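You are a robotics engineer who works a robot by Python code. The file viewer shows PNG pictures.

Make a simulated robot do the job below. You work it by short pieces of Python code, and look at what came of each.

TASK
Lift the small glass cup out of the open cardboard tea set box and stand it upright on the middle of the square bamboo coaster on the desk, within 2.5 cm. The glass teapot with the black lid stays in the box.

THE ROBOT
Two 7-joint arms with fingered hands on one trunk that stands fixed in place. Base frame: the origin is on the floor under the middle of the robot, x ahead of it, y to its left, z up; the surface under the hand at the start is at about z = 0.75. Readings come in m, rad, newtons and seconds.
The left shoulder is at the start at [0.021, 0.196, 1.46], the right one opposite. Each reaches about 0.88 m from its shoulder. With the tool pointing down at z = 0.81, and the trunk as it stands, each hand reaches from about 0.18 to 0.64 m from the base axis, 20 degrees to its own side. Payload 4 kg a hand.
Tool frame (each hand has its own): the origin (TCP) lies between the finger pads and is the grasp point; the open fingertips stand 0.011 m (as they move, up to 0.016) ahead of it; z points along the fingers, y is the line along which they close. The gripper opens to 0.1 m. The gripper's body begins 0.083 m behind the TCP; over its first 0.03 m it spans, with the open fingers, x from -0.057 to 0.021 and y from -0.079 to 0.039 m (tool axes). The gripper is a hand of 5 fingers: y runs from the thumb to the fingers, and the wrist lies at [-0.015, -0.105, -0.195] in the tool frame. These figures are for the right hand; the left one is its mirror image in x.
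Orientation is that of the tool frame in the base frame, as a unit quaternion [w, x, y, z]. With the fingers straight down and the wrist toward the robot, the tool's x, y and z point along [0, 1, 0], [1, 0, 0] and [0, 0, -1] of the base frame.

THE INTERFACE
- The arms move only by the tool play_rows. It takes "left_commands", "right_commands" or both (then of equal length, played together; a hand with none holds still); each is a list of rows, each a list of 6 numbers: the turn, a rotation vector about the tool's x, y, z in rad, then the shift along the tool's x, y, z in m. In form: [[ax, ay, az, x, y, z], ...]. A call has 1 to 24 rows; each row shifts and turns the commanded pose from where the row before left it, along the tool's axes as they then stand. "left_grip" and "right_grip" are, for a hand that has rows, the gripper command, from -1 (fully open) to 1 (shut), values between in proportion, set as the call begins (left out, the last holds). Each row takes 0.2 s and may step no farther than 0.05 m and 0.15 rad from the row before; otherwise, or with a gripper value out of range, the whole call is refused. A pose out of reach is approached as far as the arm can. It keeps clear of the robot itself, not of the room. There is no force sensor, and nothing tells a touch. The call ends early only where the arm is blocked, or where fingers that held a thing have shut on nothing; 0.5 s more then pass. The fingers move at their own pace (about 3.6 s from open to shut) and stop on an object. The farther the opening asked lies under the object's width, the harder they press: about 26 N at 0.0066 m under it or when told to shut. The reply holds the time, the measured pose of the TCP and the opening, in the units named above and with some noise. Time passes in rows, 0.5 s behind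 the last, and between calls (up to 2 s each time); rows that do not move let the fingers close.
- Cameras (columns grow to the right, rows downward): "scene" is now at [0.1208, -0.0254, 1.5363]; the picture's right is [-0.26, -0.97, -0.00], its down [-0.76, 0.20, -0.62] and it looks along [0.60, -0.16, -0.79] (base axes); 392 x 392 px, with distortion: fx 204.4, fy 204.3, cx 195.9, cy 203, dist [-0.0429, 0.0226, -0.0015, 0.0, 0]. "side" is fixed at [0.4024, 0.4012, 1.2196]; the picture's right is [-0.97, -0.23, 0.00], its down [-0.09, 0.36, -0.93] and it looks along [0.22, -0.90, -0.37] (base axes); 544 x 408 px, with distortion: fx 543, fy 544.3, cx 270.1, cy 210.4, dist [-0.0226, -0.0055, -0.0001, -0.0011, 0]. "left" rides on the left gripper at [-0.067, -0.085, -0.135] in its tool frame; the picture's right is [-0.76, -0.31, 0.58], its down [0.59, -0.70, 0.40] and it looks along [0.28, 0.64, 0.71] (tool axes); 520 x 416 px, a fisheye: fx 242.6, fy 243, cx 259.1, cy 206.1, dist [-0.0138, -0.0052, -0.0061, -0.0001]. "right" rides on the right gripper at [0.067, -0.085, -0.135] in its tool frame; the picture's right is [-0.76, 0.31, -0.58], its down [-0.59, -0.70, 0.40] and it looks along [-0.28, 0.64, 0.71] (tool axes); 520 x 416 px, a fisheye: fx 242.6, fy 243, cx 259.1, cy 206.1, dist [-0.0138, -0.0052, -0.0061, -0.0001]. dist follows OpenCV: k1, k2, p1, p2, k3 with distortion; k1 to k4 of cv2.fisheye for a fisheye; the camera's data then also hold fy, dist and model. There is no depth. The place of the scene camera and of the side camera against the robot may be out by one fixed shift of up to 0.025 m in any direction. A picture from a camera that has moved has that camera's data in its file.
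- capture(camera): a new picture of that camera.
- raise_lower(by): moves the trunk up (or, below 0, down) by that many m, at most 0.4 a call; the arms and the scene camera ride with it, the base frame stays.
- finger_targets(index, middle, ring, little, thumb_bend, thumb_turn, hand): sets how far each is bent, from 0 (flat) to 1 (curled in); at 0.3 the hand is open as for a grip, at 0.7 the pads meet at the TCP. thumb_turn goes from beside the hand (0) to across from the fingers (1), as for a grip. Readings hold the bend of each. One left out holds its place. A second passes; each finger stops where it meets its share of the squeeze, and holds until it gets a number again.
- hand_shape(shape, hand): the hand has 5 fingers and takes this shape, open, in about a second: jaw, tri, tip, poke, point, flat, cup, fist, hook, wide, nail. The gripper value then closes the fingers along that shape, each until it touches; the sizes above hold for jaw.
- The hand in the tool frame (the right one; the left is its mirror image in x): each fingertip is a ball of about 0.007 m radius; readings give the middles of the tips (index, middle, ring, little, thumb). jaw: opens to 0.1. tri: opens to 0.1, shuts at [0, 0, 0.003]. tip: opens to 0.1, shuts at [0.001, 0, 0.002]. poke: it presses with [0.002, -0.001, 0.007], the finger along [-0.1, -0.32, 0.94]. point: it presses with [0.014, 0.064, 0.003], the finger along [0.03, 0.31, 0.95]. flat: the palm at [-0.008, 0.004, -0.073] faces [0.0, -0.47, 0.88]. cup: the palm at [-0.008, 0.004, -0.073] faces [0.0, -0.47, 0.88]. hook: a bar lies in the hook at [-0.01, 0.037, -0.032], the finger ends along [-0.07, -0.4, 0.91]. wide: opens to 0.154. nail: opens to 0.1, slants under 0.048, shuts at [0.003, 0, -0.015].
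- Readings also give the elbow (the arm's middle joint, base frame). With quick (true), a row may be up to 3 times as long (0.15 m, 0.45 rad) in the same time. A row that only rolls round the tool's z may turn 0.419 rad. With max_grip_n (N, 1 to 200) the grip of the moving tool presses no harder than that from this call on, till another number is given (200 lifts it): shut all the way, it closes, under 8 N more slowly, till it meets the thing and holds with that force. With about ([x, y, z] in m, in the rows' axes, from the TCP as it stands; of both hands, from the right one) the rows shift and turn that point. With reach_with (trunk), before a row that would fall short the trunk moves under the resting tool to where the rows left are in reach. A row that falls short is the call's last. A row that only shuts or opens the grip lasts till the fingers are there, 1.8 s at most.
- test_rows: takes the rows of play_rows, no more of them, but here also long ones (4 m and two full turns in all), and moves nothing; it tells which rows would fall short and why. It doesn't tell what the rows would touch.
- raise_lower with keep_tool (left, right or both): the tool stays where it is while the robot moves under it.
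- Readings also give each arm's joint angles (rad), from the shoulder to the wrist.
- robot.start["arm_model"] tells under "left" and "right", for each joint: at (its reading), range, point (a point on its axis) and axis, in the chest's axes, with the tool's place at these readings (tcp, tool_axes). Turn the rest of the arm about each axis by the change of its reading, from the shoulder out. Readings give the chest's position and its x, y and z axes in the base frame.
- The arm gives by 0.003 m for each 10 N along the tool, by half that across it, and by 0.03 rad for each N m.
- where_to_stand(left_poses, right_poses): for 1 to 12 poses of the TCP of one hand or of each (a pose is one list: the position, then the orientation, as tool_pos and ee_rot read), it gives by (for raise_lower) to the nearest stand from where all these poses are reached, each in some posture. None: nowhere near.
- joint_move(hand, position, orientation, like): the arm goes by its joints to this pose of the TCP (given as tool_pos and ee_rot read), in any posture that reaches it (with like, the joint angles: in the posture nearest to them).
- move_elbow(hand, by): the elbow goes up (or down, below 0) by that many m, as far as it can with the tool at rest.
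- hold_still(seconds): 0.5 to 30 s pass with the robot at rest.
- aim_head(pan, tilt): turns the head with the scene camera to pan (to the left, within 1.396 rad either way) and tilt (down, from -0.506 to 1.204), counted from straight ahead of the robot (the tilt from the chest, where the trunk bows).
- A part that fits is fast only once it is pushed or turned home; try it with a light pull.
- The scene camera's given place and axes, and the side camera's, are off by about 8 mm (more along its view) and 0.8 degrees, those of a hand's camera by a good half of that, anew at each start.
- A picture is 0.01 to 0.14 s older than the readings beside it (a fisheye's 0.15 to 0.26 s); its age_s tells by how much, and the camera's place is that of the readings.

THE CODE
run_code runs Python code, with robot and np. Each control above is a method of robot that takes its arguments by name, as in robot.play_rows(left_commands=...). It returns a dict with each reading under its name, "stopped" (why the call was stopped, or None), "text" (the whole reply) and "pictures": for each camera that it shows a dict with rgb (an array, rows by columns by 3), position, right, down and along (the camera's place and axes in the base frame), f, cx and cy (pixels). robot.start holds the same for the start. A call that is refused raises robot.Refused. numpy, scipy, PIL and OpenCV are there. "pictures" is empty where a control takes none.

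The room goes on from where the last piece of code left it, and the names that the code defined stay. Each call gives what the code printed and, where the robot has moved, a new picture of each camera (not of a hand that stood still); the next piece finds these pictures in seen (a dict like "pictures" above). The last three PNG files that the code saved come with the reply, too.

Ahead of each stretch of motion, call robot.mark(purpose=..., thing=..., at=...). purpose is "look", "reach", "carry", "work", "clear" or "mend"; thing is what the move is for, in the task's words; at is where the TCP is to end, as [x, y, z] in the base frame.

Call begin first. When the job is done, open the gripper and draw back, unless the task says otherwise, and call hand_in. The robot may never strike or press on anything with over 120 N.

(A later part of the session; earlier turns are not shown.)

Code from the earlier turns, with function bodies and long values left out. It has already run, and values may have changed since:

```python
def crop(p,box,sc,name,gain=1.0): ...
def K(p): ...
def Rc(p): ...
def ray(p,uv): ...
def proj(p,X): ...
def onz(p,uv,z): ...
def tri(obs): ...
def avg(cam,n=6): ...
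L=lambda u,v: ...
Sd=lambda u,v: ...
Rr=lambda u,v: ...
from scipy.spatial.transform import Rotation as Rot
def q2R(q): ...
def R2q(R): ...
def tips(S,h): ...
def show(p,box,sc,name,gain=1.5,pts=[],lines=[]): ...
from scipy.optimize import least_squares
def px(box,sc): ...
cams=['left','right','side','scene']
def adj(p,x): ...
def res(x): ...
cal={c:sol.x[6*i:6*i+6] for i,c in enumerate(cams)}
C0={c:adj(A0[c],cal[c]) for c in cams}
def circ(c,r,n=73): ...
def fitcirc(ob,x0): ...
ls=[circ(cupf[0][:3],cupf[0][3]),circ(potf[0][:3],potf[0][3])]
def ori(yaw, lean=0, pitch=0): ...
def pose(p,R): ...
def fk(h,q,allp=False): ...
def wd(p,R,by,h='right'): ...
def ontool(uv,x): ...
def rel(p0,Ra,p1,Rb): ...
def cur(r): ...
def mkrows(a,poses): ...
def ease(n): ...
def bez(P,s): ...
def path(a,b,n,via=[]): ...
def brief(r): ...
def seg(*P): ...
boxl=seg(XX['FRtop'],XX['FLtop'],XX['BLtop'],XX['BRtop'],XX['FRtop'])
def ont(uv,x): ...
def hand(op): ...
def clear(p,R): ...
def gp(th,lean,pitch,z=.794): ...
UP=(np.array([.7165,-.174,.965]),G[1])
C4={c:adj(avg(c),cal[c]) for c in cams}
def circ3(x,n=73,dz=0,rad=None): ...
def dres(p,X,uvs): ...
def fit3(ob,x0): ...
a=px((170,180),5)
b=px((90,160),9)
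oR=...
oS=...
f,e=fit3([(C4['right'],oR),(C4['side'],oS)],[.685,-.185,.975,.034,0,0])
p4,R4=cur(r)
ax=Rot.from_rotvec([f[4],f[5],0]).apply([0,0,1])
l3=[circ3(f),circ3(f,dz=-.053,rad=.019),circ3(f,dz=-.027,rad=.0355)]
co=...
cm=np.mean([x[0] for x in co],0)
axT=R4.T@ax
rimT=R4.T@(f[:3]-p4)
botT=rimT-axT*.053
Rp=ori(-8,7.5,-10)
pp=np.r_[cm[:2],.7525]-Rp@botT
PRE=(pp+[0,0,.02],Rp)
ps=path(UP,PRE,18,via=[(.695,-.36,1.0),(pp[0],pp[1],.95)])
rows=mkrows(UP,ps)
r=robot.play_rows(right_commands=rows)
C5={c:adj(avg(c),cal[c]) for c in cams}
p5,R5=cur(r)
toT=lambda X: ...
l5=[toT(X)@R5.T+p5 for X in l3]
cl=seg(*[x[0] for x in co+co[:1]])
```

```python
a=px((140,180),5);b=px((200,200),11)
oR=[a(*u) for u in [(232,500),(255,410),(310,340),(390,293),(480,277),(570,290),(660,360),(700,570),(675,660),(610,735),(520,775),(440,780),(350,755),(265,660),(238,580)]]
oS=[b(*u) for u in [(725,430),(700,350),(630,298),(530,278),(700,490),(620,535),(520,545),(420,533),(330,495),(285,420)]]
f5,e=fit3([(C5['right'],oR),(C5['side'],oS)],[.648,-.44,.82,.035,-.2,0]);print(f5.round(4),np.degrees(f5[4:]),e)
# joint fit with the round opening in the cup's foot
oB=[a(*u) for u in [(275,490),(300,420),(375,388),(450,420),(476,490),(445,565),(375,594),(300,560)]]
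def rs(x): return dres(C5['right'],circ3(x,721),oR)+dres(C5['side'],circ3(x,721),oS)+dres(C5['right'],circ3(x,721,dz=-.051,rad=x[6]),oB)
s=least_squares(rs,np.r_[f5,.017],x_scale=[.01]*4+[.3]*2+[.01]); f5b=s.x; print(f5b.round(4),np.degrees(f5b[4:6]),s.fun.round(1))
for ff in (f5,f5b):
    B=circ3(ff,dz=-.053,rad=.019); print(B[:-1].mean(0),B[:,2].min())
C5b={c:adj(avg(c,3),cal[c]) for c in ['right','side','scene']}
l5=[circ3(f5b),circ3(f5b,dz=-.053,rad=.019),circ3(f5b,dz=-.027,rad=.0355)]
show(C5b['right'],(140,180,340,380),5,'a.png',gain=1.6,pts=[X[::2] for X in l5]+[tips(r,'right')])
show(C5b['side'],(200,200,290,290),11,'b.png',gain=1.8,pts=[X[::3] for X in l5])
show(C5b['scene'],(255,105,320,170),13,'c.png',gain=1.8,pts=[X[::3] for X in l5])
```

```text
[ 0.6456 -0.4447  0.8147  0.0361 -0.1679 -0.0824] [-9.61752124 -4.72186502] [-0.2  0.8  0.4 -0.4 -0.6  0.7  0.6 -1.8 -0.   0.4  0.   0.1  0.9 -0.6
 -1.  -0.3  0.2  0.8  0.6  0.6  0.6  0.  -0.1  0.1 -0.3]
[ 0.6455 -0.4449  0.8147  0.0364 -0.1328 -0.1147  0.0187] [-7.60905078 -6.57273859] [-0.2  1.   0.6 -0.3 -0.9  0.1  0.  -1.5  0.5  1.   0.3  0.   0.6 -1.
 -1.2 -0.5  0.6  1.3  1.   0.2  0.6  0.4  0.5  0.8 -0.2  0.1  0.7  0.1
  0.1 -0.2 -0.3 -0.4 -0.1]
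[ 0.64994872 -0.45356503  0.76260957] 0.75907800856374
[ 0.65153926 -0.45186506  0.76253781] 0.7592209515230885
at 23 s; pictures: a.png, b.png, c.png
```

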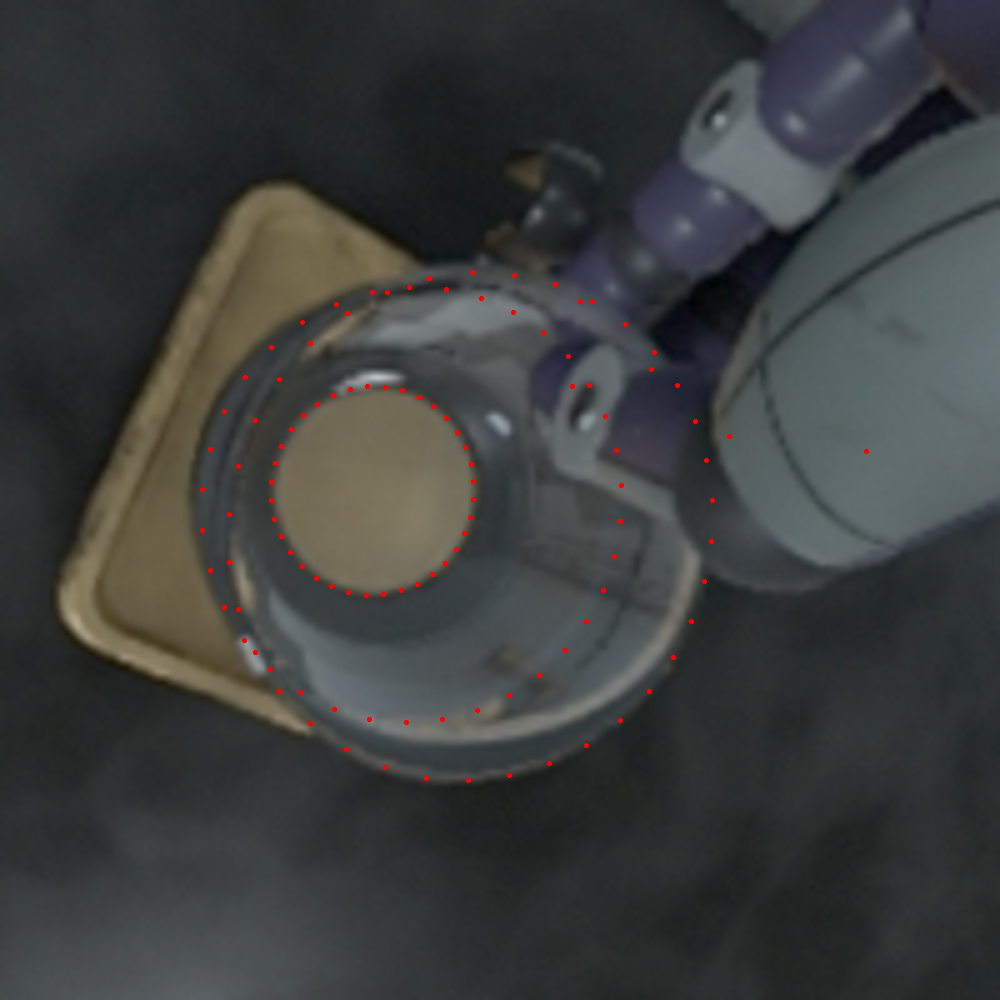

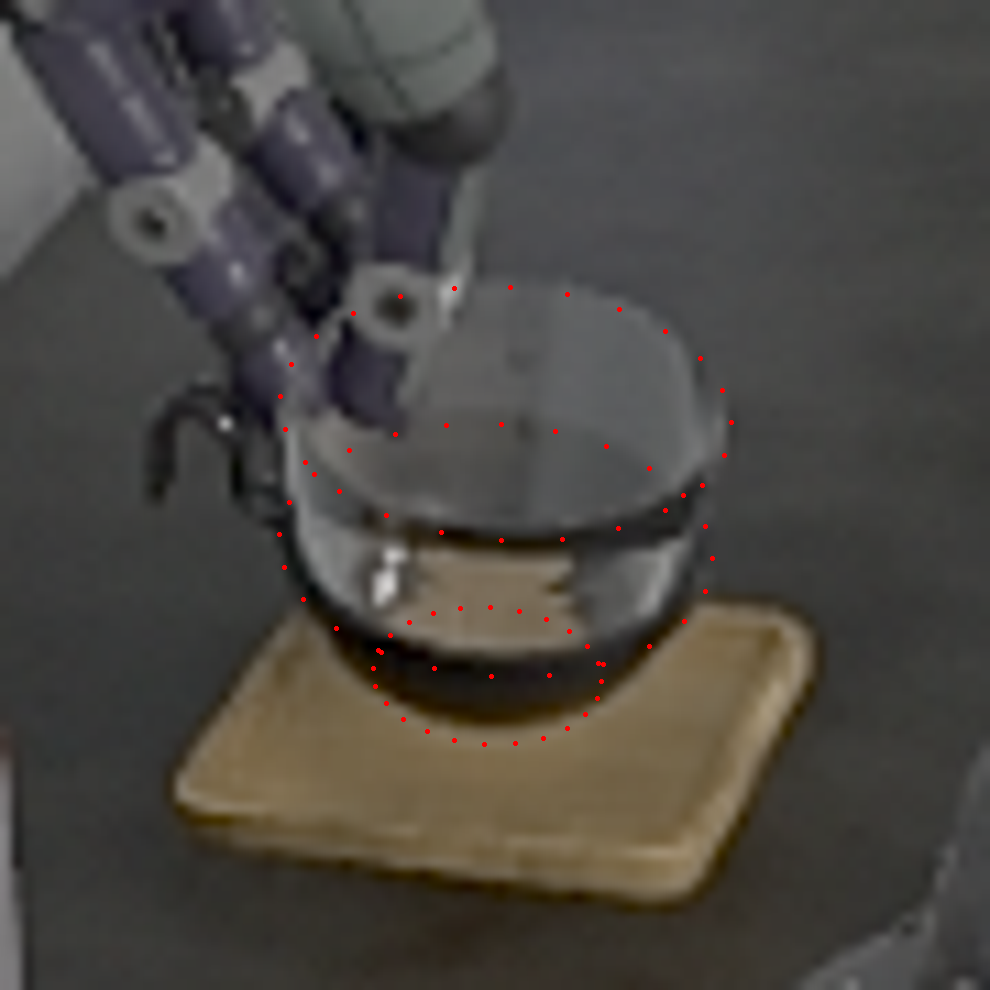

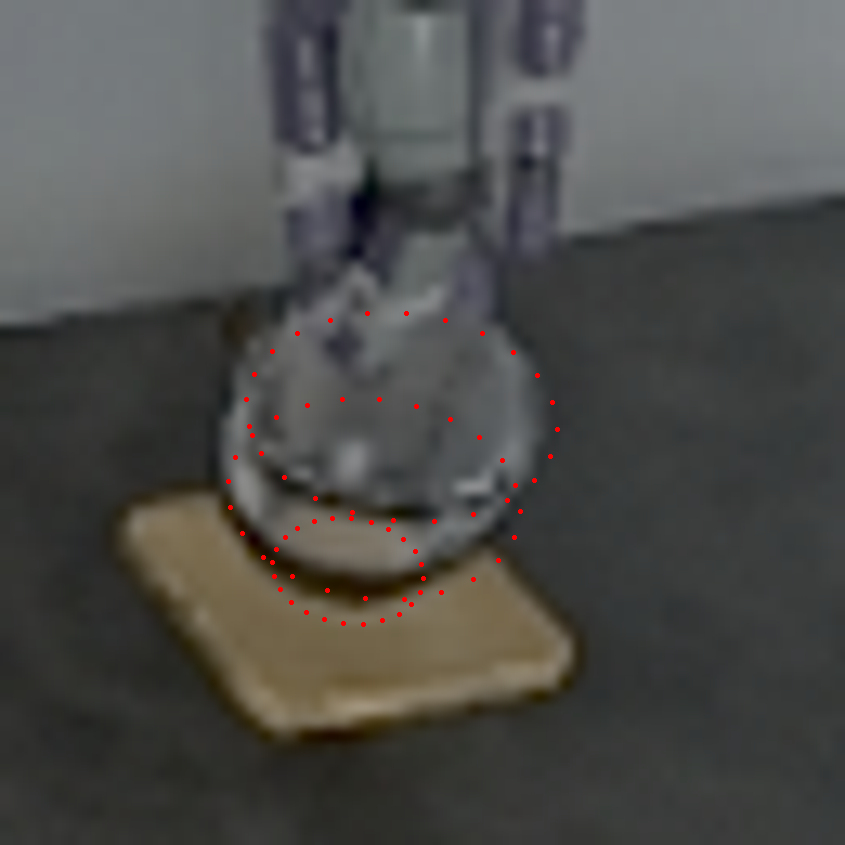

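```python
bot=circ3(f5b,dz=-.0505,rad=.019)[:-1].mean(0); botT=R5.T@(bot-p5)
Rq=ori(-8,0.5,-12)
PL=(np.r_[cm[:2],.752]-Rq@botT,Rq); print(bot,PL[0],Rq@R5.T@Rot.from_rotvec([f5b[4],f5b[5],0]).apply([0,0,1]))
rows=mkrows(PRE,path(PRE,PL,5))
t=robot.test_rows(right_commands=rows)['text'];print(t)
if t.startswith('every'):
    robot.mark(purpose='carry',thing='small glass cup',at=PL[0].tolist())
    r=robot.play_rows(right_commands=rows); brief(r)
    C6={c:adj(avg(c),cal[c]) for c in ['right','side','scene']}
    l6=[circ([*cm[:2],.804],.0355)]
    show(C6['right'],(140,180,340,380),5,'a.png',gain=1.6,pts=[X[::2] for X in l6])
    show(C6['side'],(200,200,290,290),11,'b.png',gain=1.8,pts=[X[::3] for X in l6])
    show(C6['scene'],(255,105,320,170),13,'c.png',gain=1.8,pts=[X[::3] for X in l6])
```

```text
[ 0.65125394 -0.45153475  0.76499942] [ 0.67398366 -0.45449002  0.804071  ] [-0.09464411  0.00782246  0.99548044]
every row is in reach
right fingertips at the last pose, as now bent (base frame): [[0.679, -0.45, 0.802], [0.674, -0.466, 0.802], [0.67, -0.481, 0.804], [0.673, -0.498, 0.817], [0.667, -0.452, 0.804]]
stopped None
time_s 24.5
right_tool_pos [0.6739, -0.4528, 0.8038]
right_ee_rot [-0.076, 0.751, 0.652, -0.071]
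right_opening 0.0009
right_bend [0.71, 0.72, 0.72, 0.73, 0.71, 1.0]
right_fingertips [[0.0016, 0.0057, 0.0014], [-0.0095, 0.0031, 0.0019], [-0.0271, 0.001, 0.0011], [-0.0429, 0.0034, -0.013], [-0.0003, -0.0053, 0.0018]]
right_joint angles [1.093, 0.674, -0.565, 0.82, 0.815, -1.23, 0.019]
right_elbow [0.2949, -0.398, 1.0099]
left_tool_pos [0.5195, -0.0426, 0.8319]
chest position [0.0292, -0.0004, 1.1384]
at 24 s; pictures: scene, right, side, a.png, b.png, c.png
```

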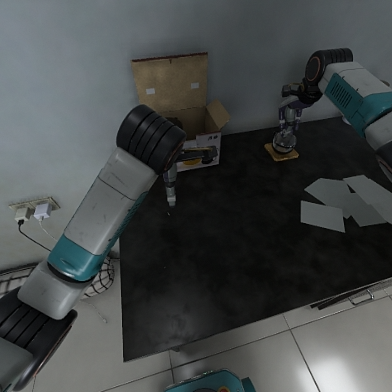

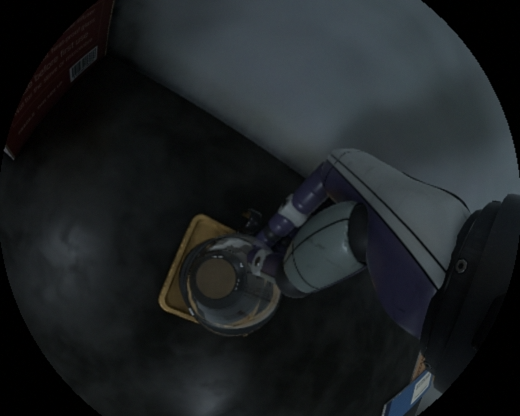

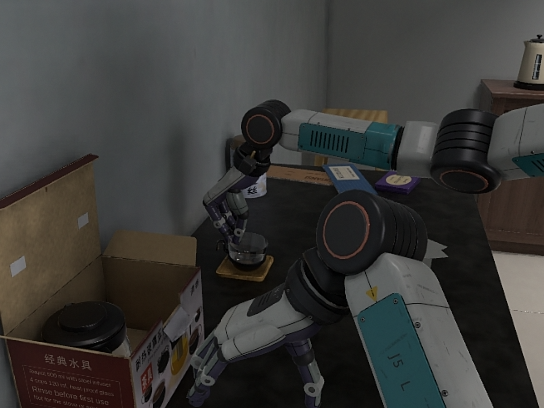

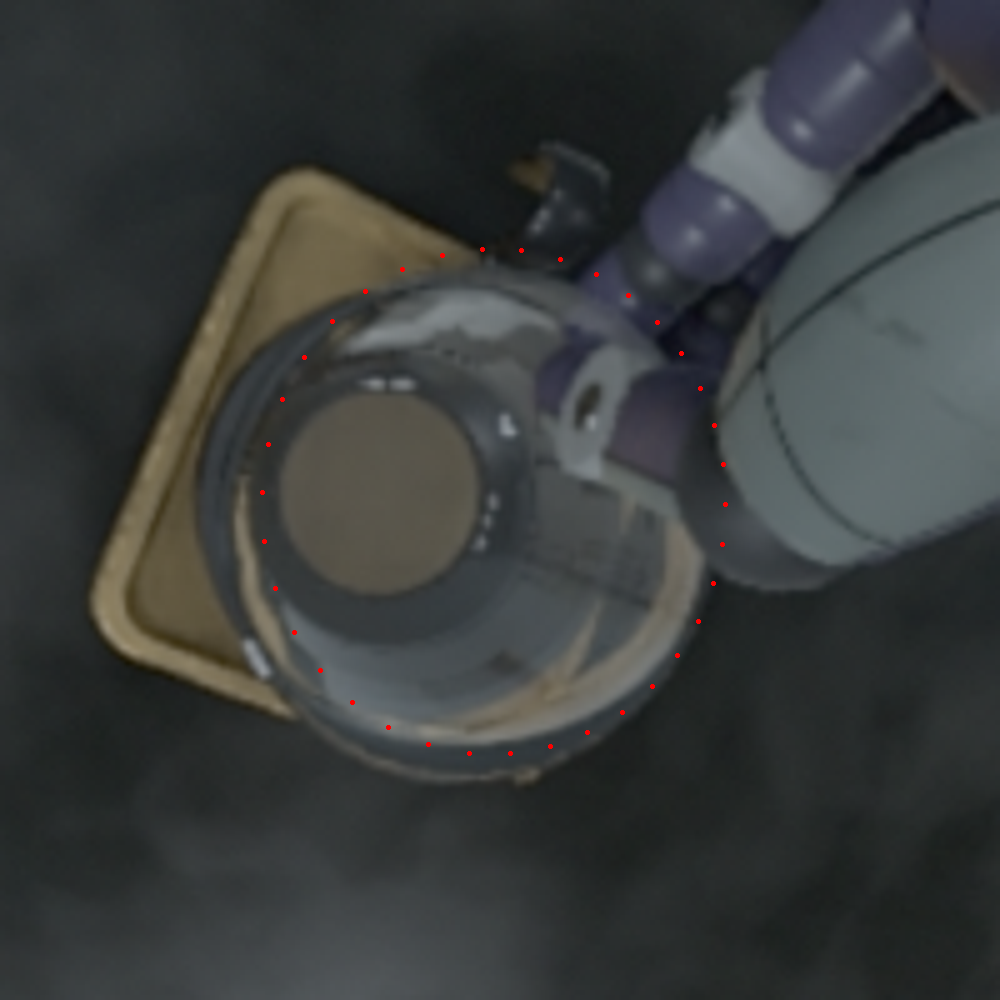

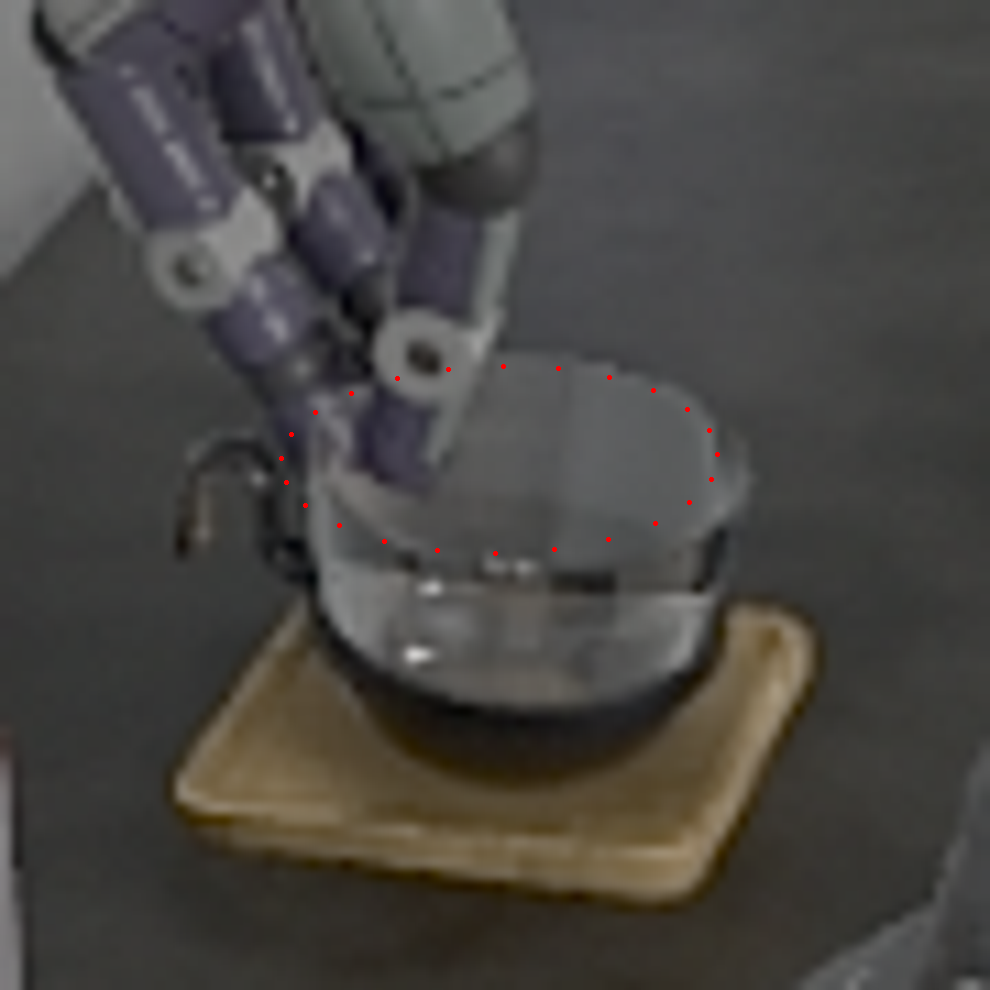

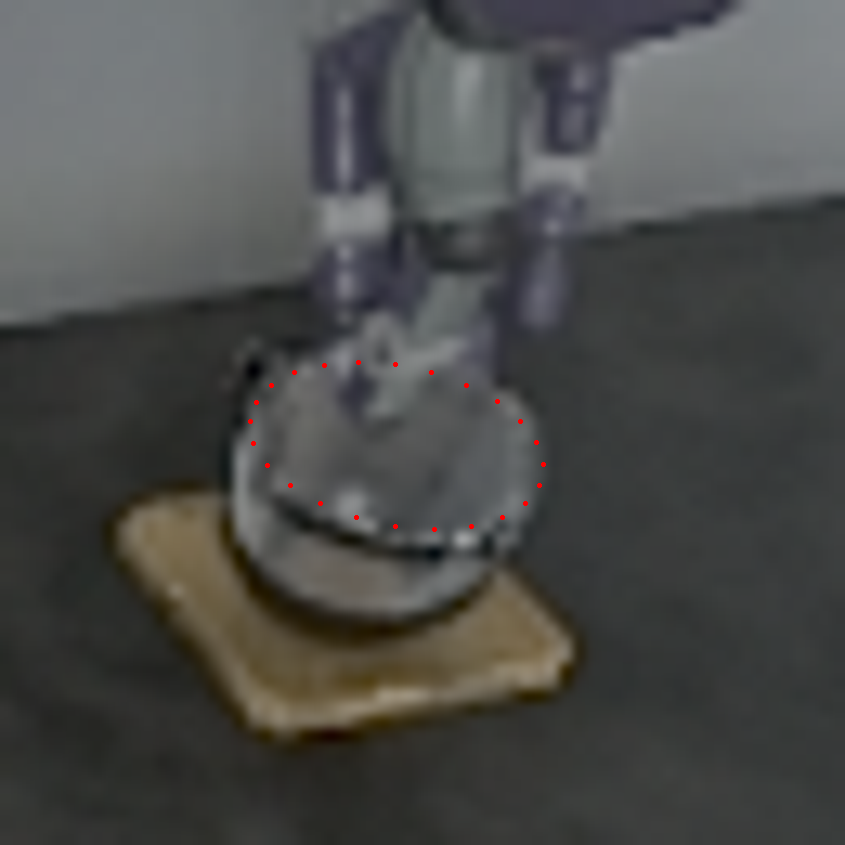

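```python
PL2=(PL[0]+[.002,0,-.003],Rq)
OUT=(np.array([.56,-.47,.97]),ori(-5,0,-3))
rows_out=mkrows(PL2,path(PL2,OUT,11,via=[PL2[0]+[0,0,.13]]))
print(robot.test_rows(right_commands=[rel(*PL,*PL2)]+rows_out)['text'])
robot.mark(purpose='carry',thing='small glass cup',at=PL2[0].tolist())
r=robot.play_rows(right_commands=[rel(*PL,*PL2)]); brief(r)
robot.mark(purpose='clear',thing='small glass cup',at=OUT[0].tolist())
r=robot.play_rows(right_commands=[[0]*6],right_grip=0.5); brief(r)
if r['right_opening']>.018:
    r=robot.play_rows(right_commands=rows_out); brief(r)
C7={c:adj(avg(c),cal[c]) for c in cams}
show(C7['side'],(200,200,290,290),11,'a.png',gain=1.8,pts=[X[::3] for X in l6])
show(C7['right'],(0,0,400,330),3,'b.png',gain=1.6,pts=[X[::3] for X in l6],lines=[cl,boxl])
show(C7['side'],(0,200,300,408),4,'c.png',lines=[ls[1],boxl,cl])
```

```text
every row is in reach
right fingertips at the last pose, as now bent (base frame): [[0.565, -0.468, 0.97], [0.561, -0.48, 0.969], [0.558, -0.497, 0.97], [0.559, -0.513, 0.984], [0.553, -0.469, 0.969]]
stopped None
time_s 25.2
right_tool_pos [0.6752, -0.4542, 0.8014]
right_ee_rot [-0.075, 0.751, 0.652, -0.071]
right_opening 0.0
right_bend [0.7, 0.72, 0.72, 0.73, 0.71, 1.0]
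right_fingertips [[0.0016, 0.0057, 0.0014], [-0.0128, 0.0029, 0.0029], [-0.0271, 0.001, 0.0011], [-0.0429, 0.0034, -0.013], [-0.0003, -0.006, 0.0023]]
right_joint angles [1.103, 0.663, -0.567, 0.794, 0.812, -1.22, 0.009]
right_elbow [0.2993, -0.3936, 1.0066]
left_tool_pos [0.5193, -0.0427, 0.8318]
chest position [0.0293, -0.0002, 1.1385]
stopped None
time_s 27.6
right_tool_pos [0.6746, -0.4553, 0.8026]
right_ee_rot [-0.076, 0.751, 0.652, -0.071]
right_opening 0.0262
right_bend [0.6, 0.6, 0.6, 0.59, 0.59, 1.0]
right_fingertips [[0.0057, 0.0206, 0.0042], [-0.0107, 0.0206, 0.0035], [-0.0263, 0.0197, 0.001], [-0.0426, 0.022, -0.0106], [-0.0007, -0.0212, 0.0014]]
right_joint angles [1.101, 0.665, -0.565, 0.794, 0.813, -1.22, 0.007]
right_elbow [0.2993, -0.3936, 1.0066]
left_tool_pos [0.5194, -0.0427, 0.8318]
chest position [0.0293, -0.0002, 1.1384]
stopped None
time_s 30.2
right_tool_pos [0.5572, -0.4705, 0.9706]
right_ee_rot [-0.019, 0.737, 0.675, -0.018]
right_opening 0.0262
right_bend [0.6, 0.6, 0.6, 0.59, 0.59, 1.0]
right_fingertips [[0.0057, 0.0206, 0.0042], [-0.0107, 0.0206, 0.0035], [-0.0263, 0.0197, 0.001], [-0.0426, 0.022, -0.0106], [-0.0007, -0.0212, 0.0014]]
right_joint angles [0.833, 1.14, -0.33, 1.614, 1.084, -1.443, 0.257]
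right_elbow [0.1742, -0.5044, 1.0453]
left_tool_pos [0.5198, -0.0422, 0.8319]
chest position [0.0292, -0.0002, 1.1385]
at 30 s; pictures: scene, right, side, a.png, b.png, c.png
```

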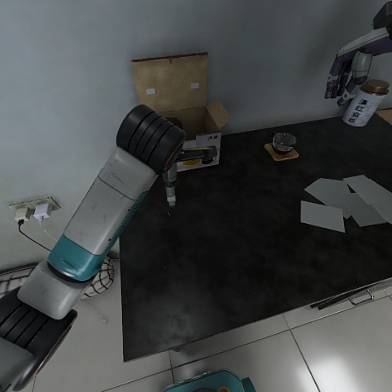

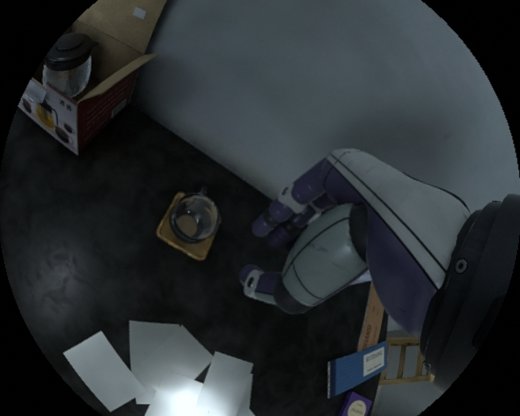

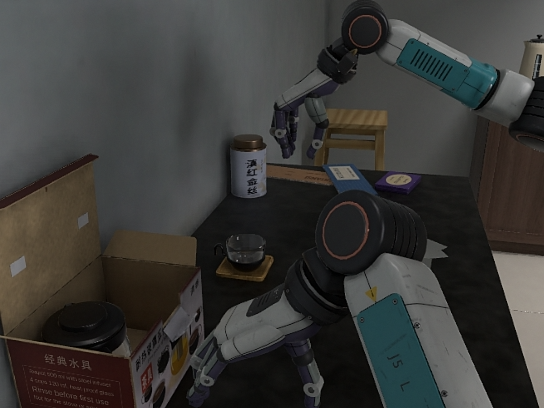

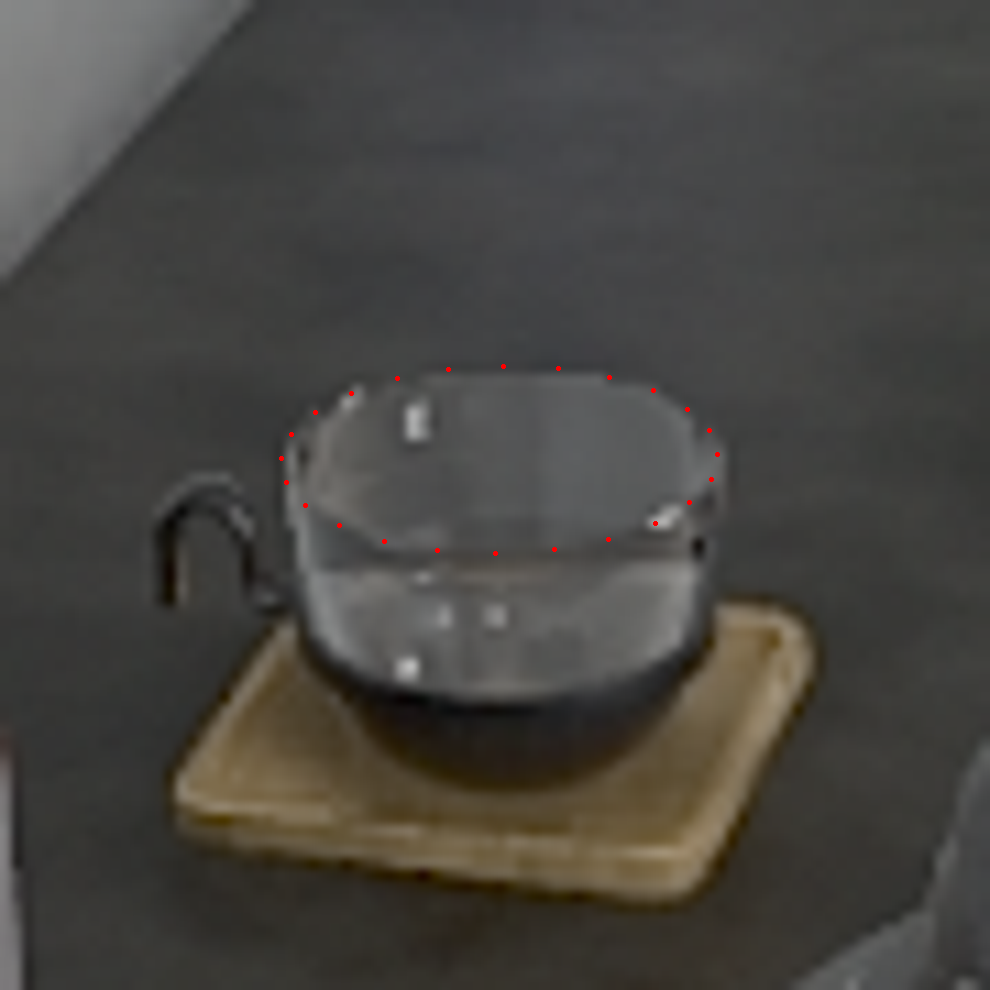

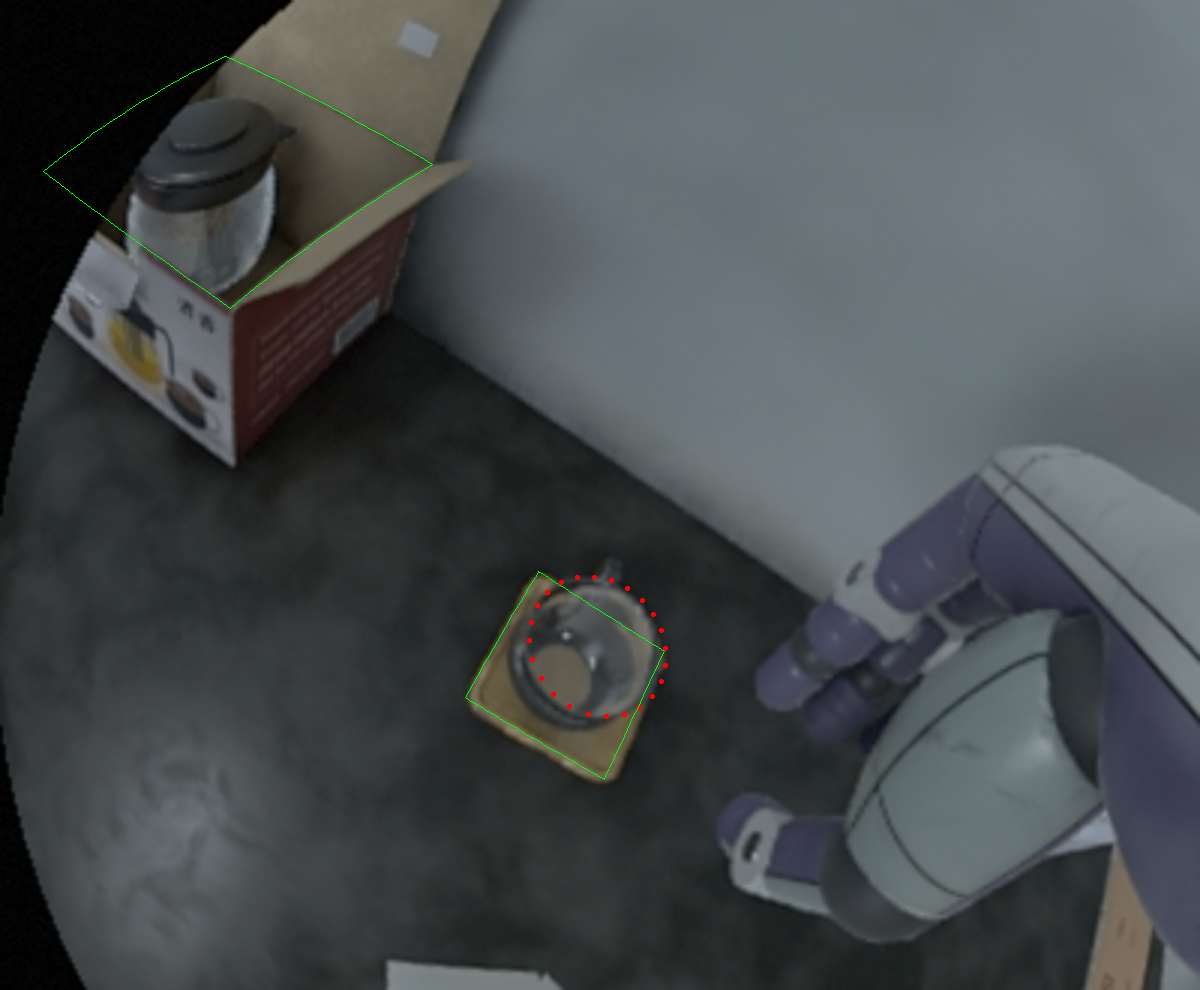

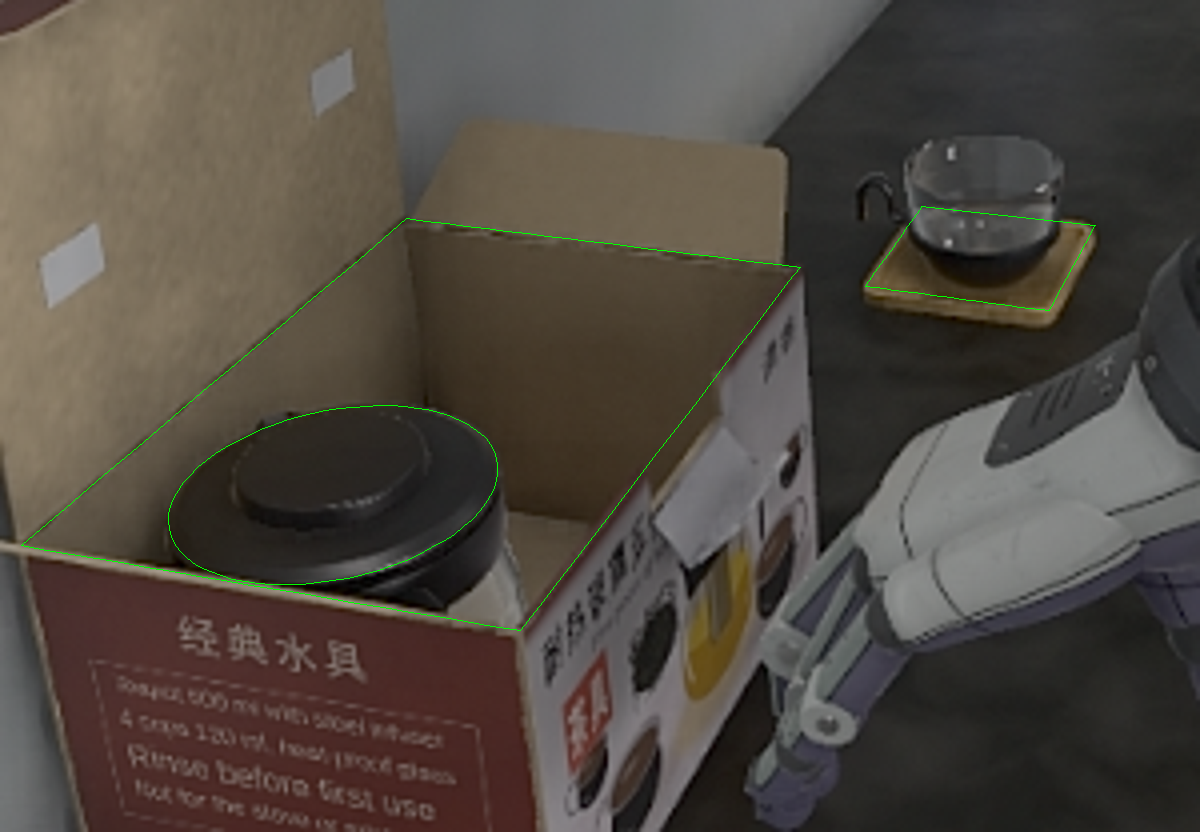

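```python
END=(np.array([.48,-.48,1.0]),ori(0,0,0))
rows=mkrows(OUT,path(OUT,END,8))
t=robot.test_rows(right_commands=rows)['text'];print(t)
if t.startswith('every'):
    robot.mark(purpose='clear',thing='small glass cup',at=END[0].tolist())
    r=robot.play_rows(right_commands=rows,right_grip=-1); brief(r)
```

```text
every row is in reach
right fingertips at the last pose, as now bent (base frame): [[0.499, -0.473, 0.997], [0.499, -0.49, 0.997], [0.499, -0.506, 1.0], [0.501, -0.522, 1.012], [0.458, -0.479, 0.999]]
stopped None
time_s 32.2
right_tool_pos [0.4799, -0.48, 1.0022]
right_ee_rot [-0.001, 0.708, 0.706, -0.001]
right_opening 0.0988
right_bend [0.3, 0.31, 0.29, 0.31, 0.28, 0.98]
right_fingertips [[0.0059, 0.0549, -0.0003], [-0.0105, 0.0574, 0.0031], [-0.0276, 0.0583, 0.0002], [-0.0434, 0.0525, -0.0202], [-0.0006, -0.0578, 0.0032]]
right_joint angles [0.38, 1.792, -0.29, 1.854, 1.606, -0.887, 0.283]
right_elbow [0.0623, -0.5264, 1.2075]
left_tool_pos [0.519, -0.0434, 0.8314]
chest position [0.0292, -0.0001, 1.1384]
at 32 s; pictures: scene, right, side
```

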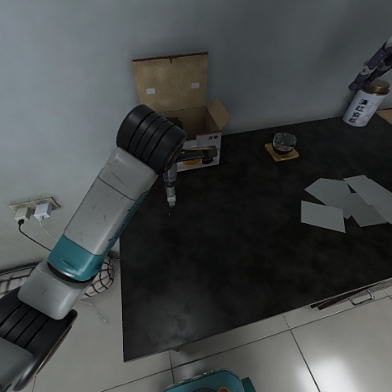

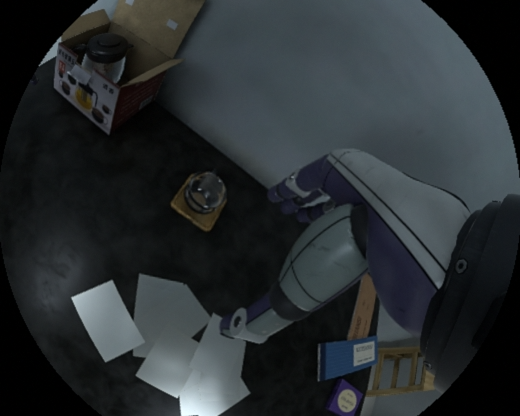

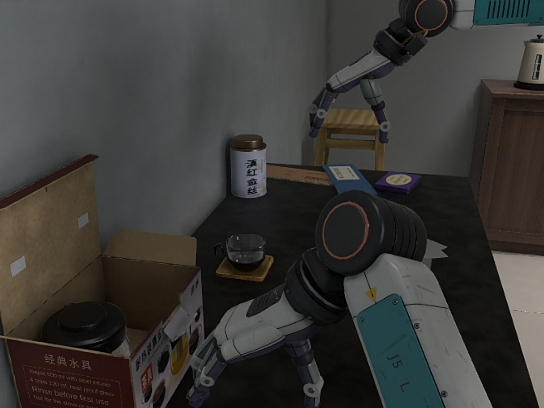

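Request:
hand_in()

```text
Handed in.
```

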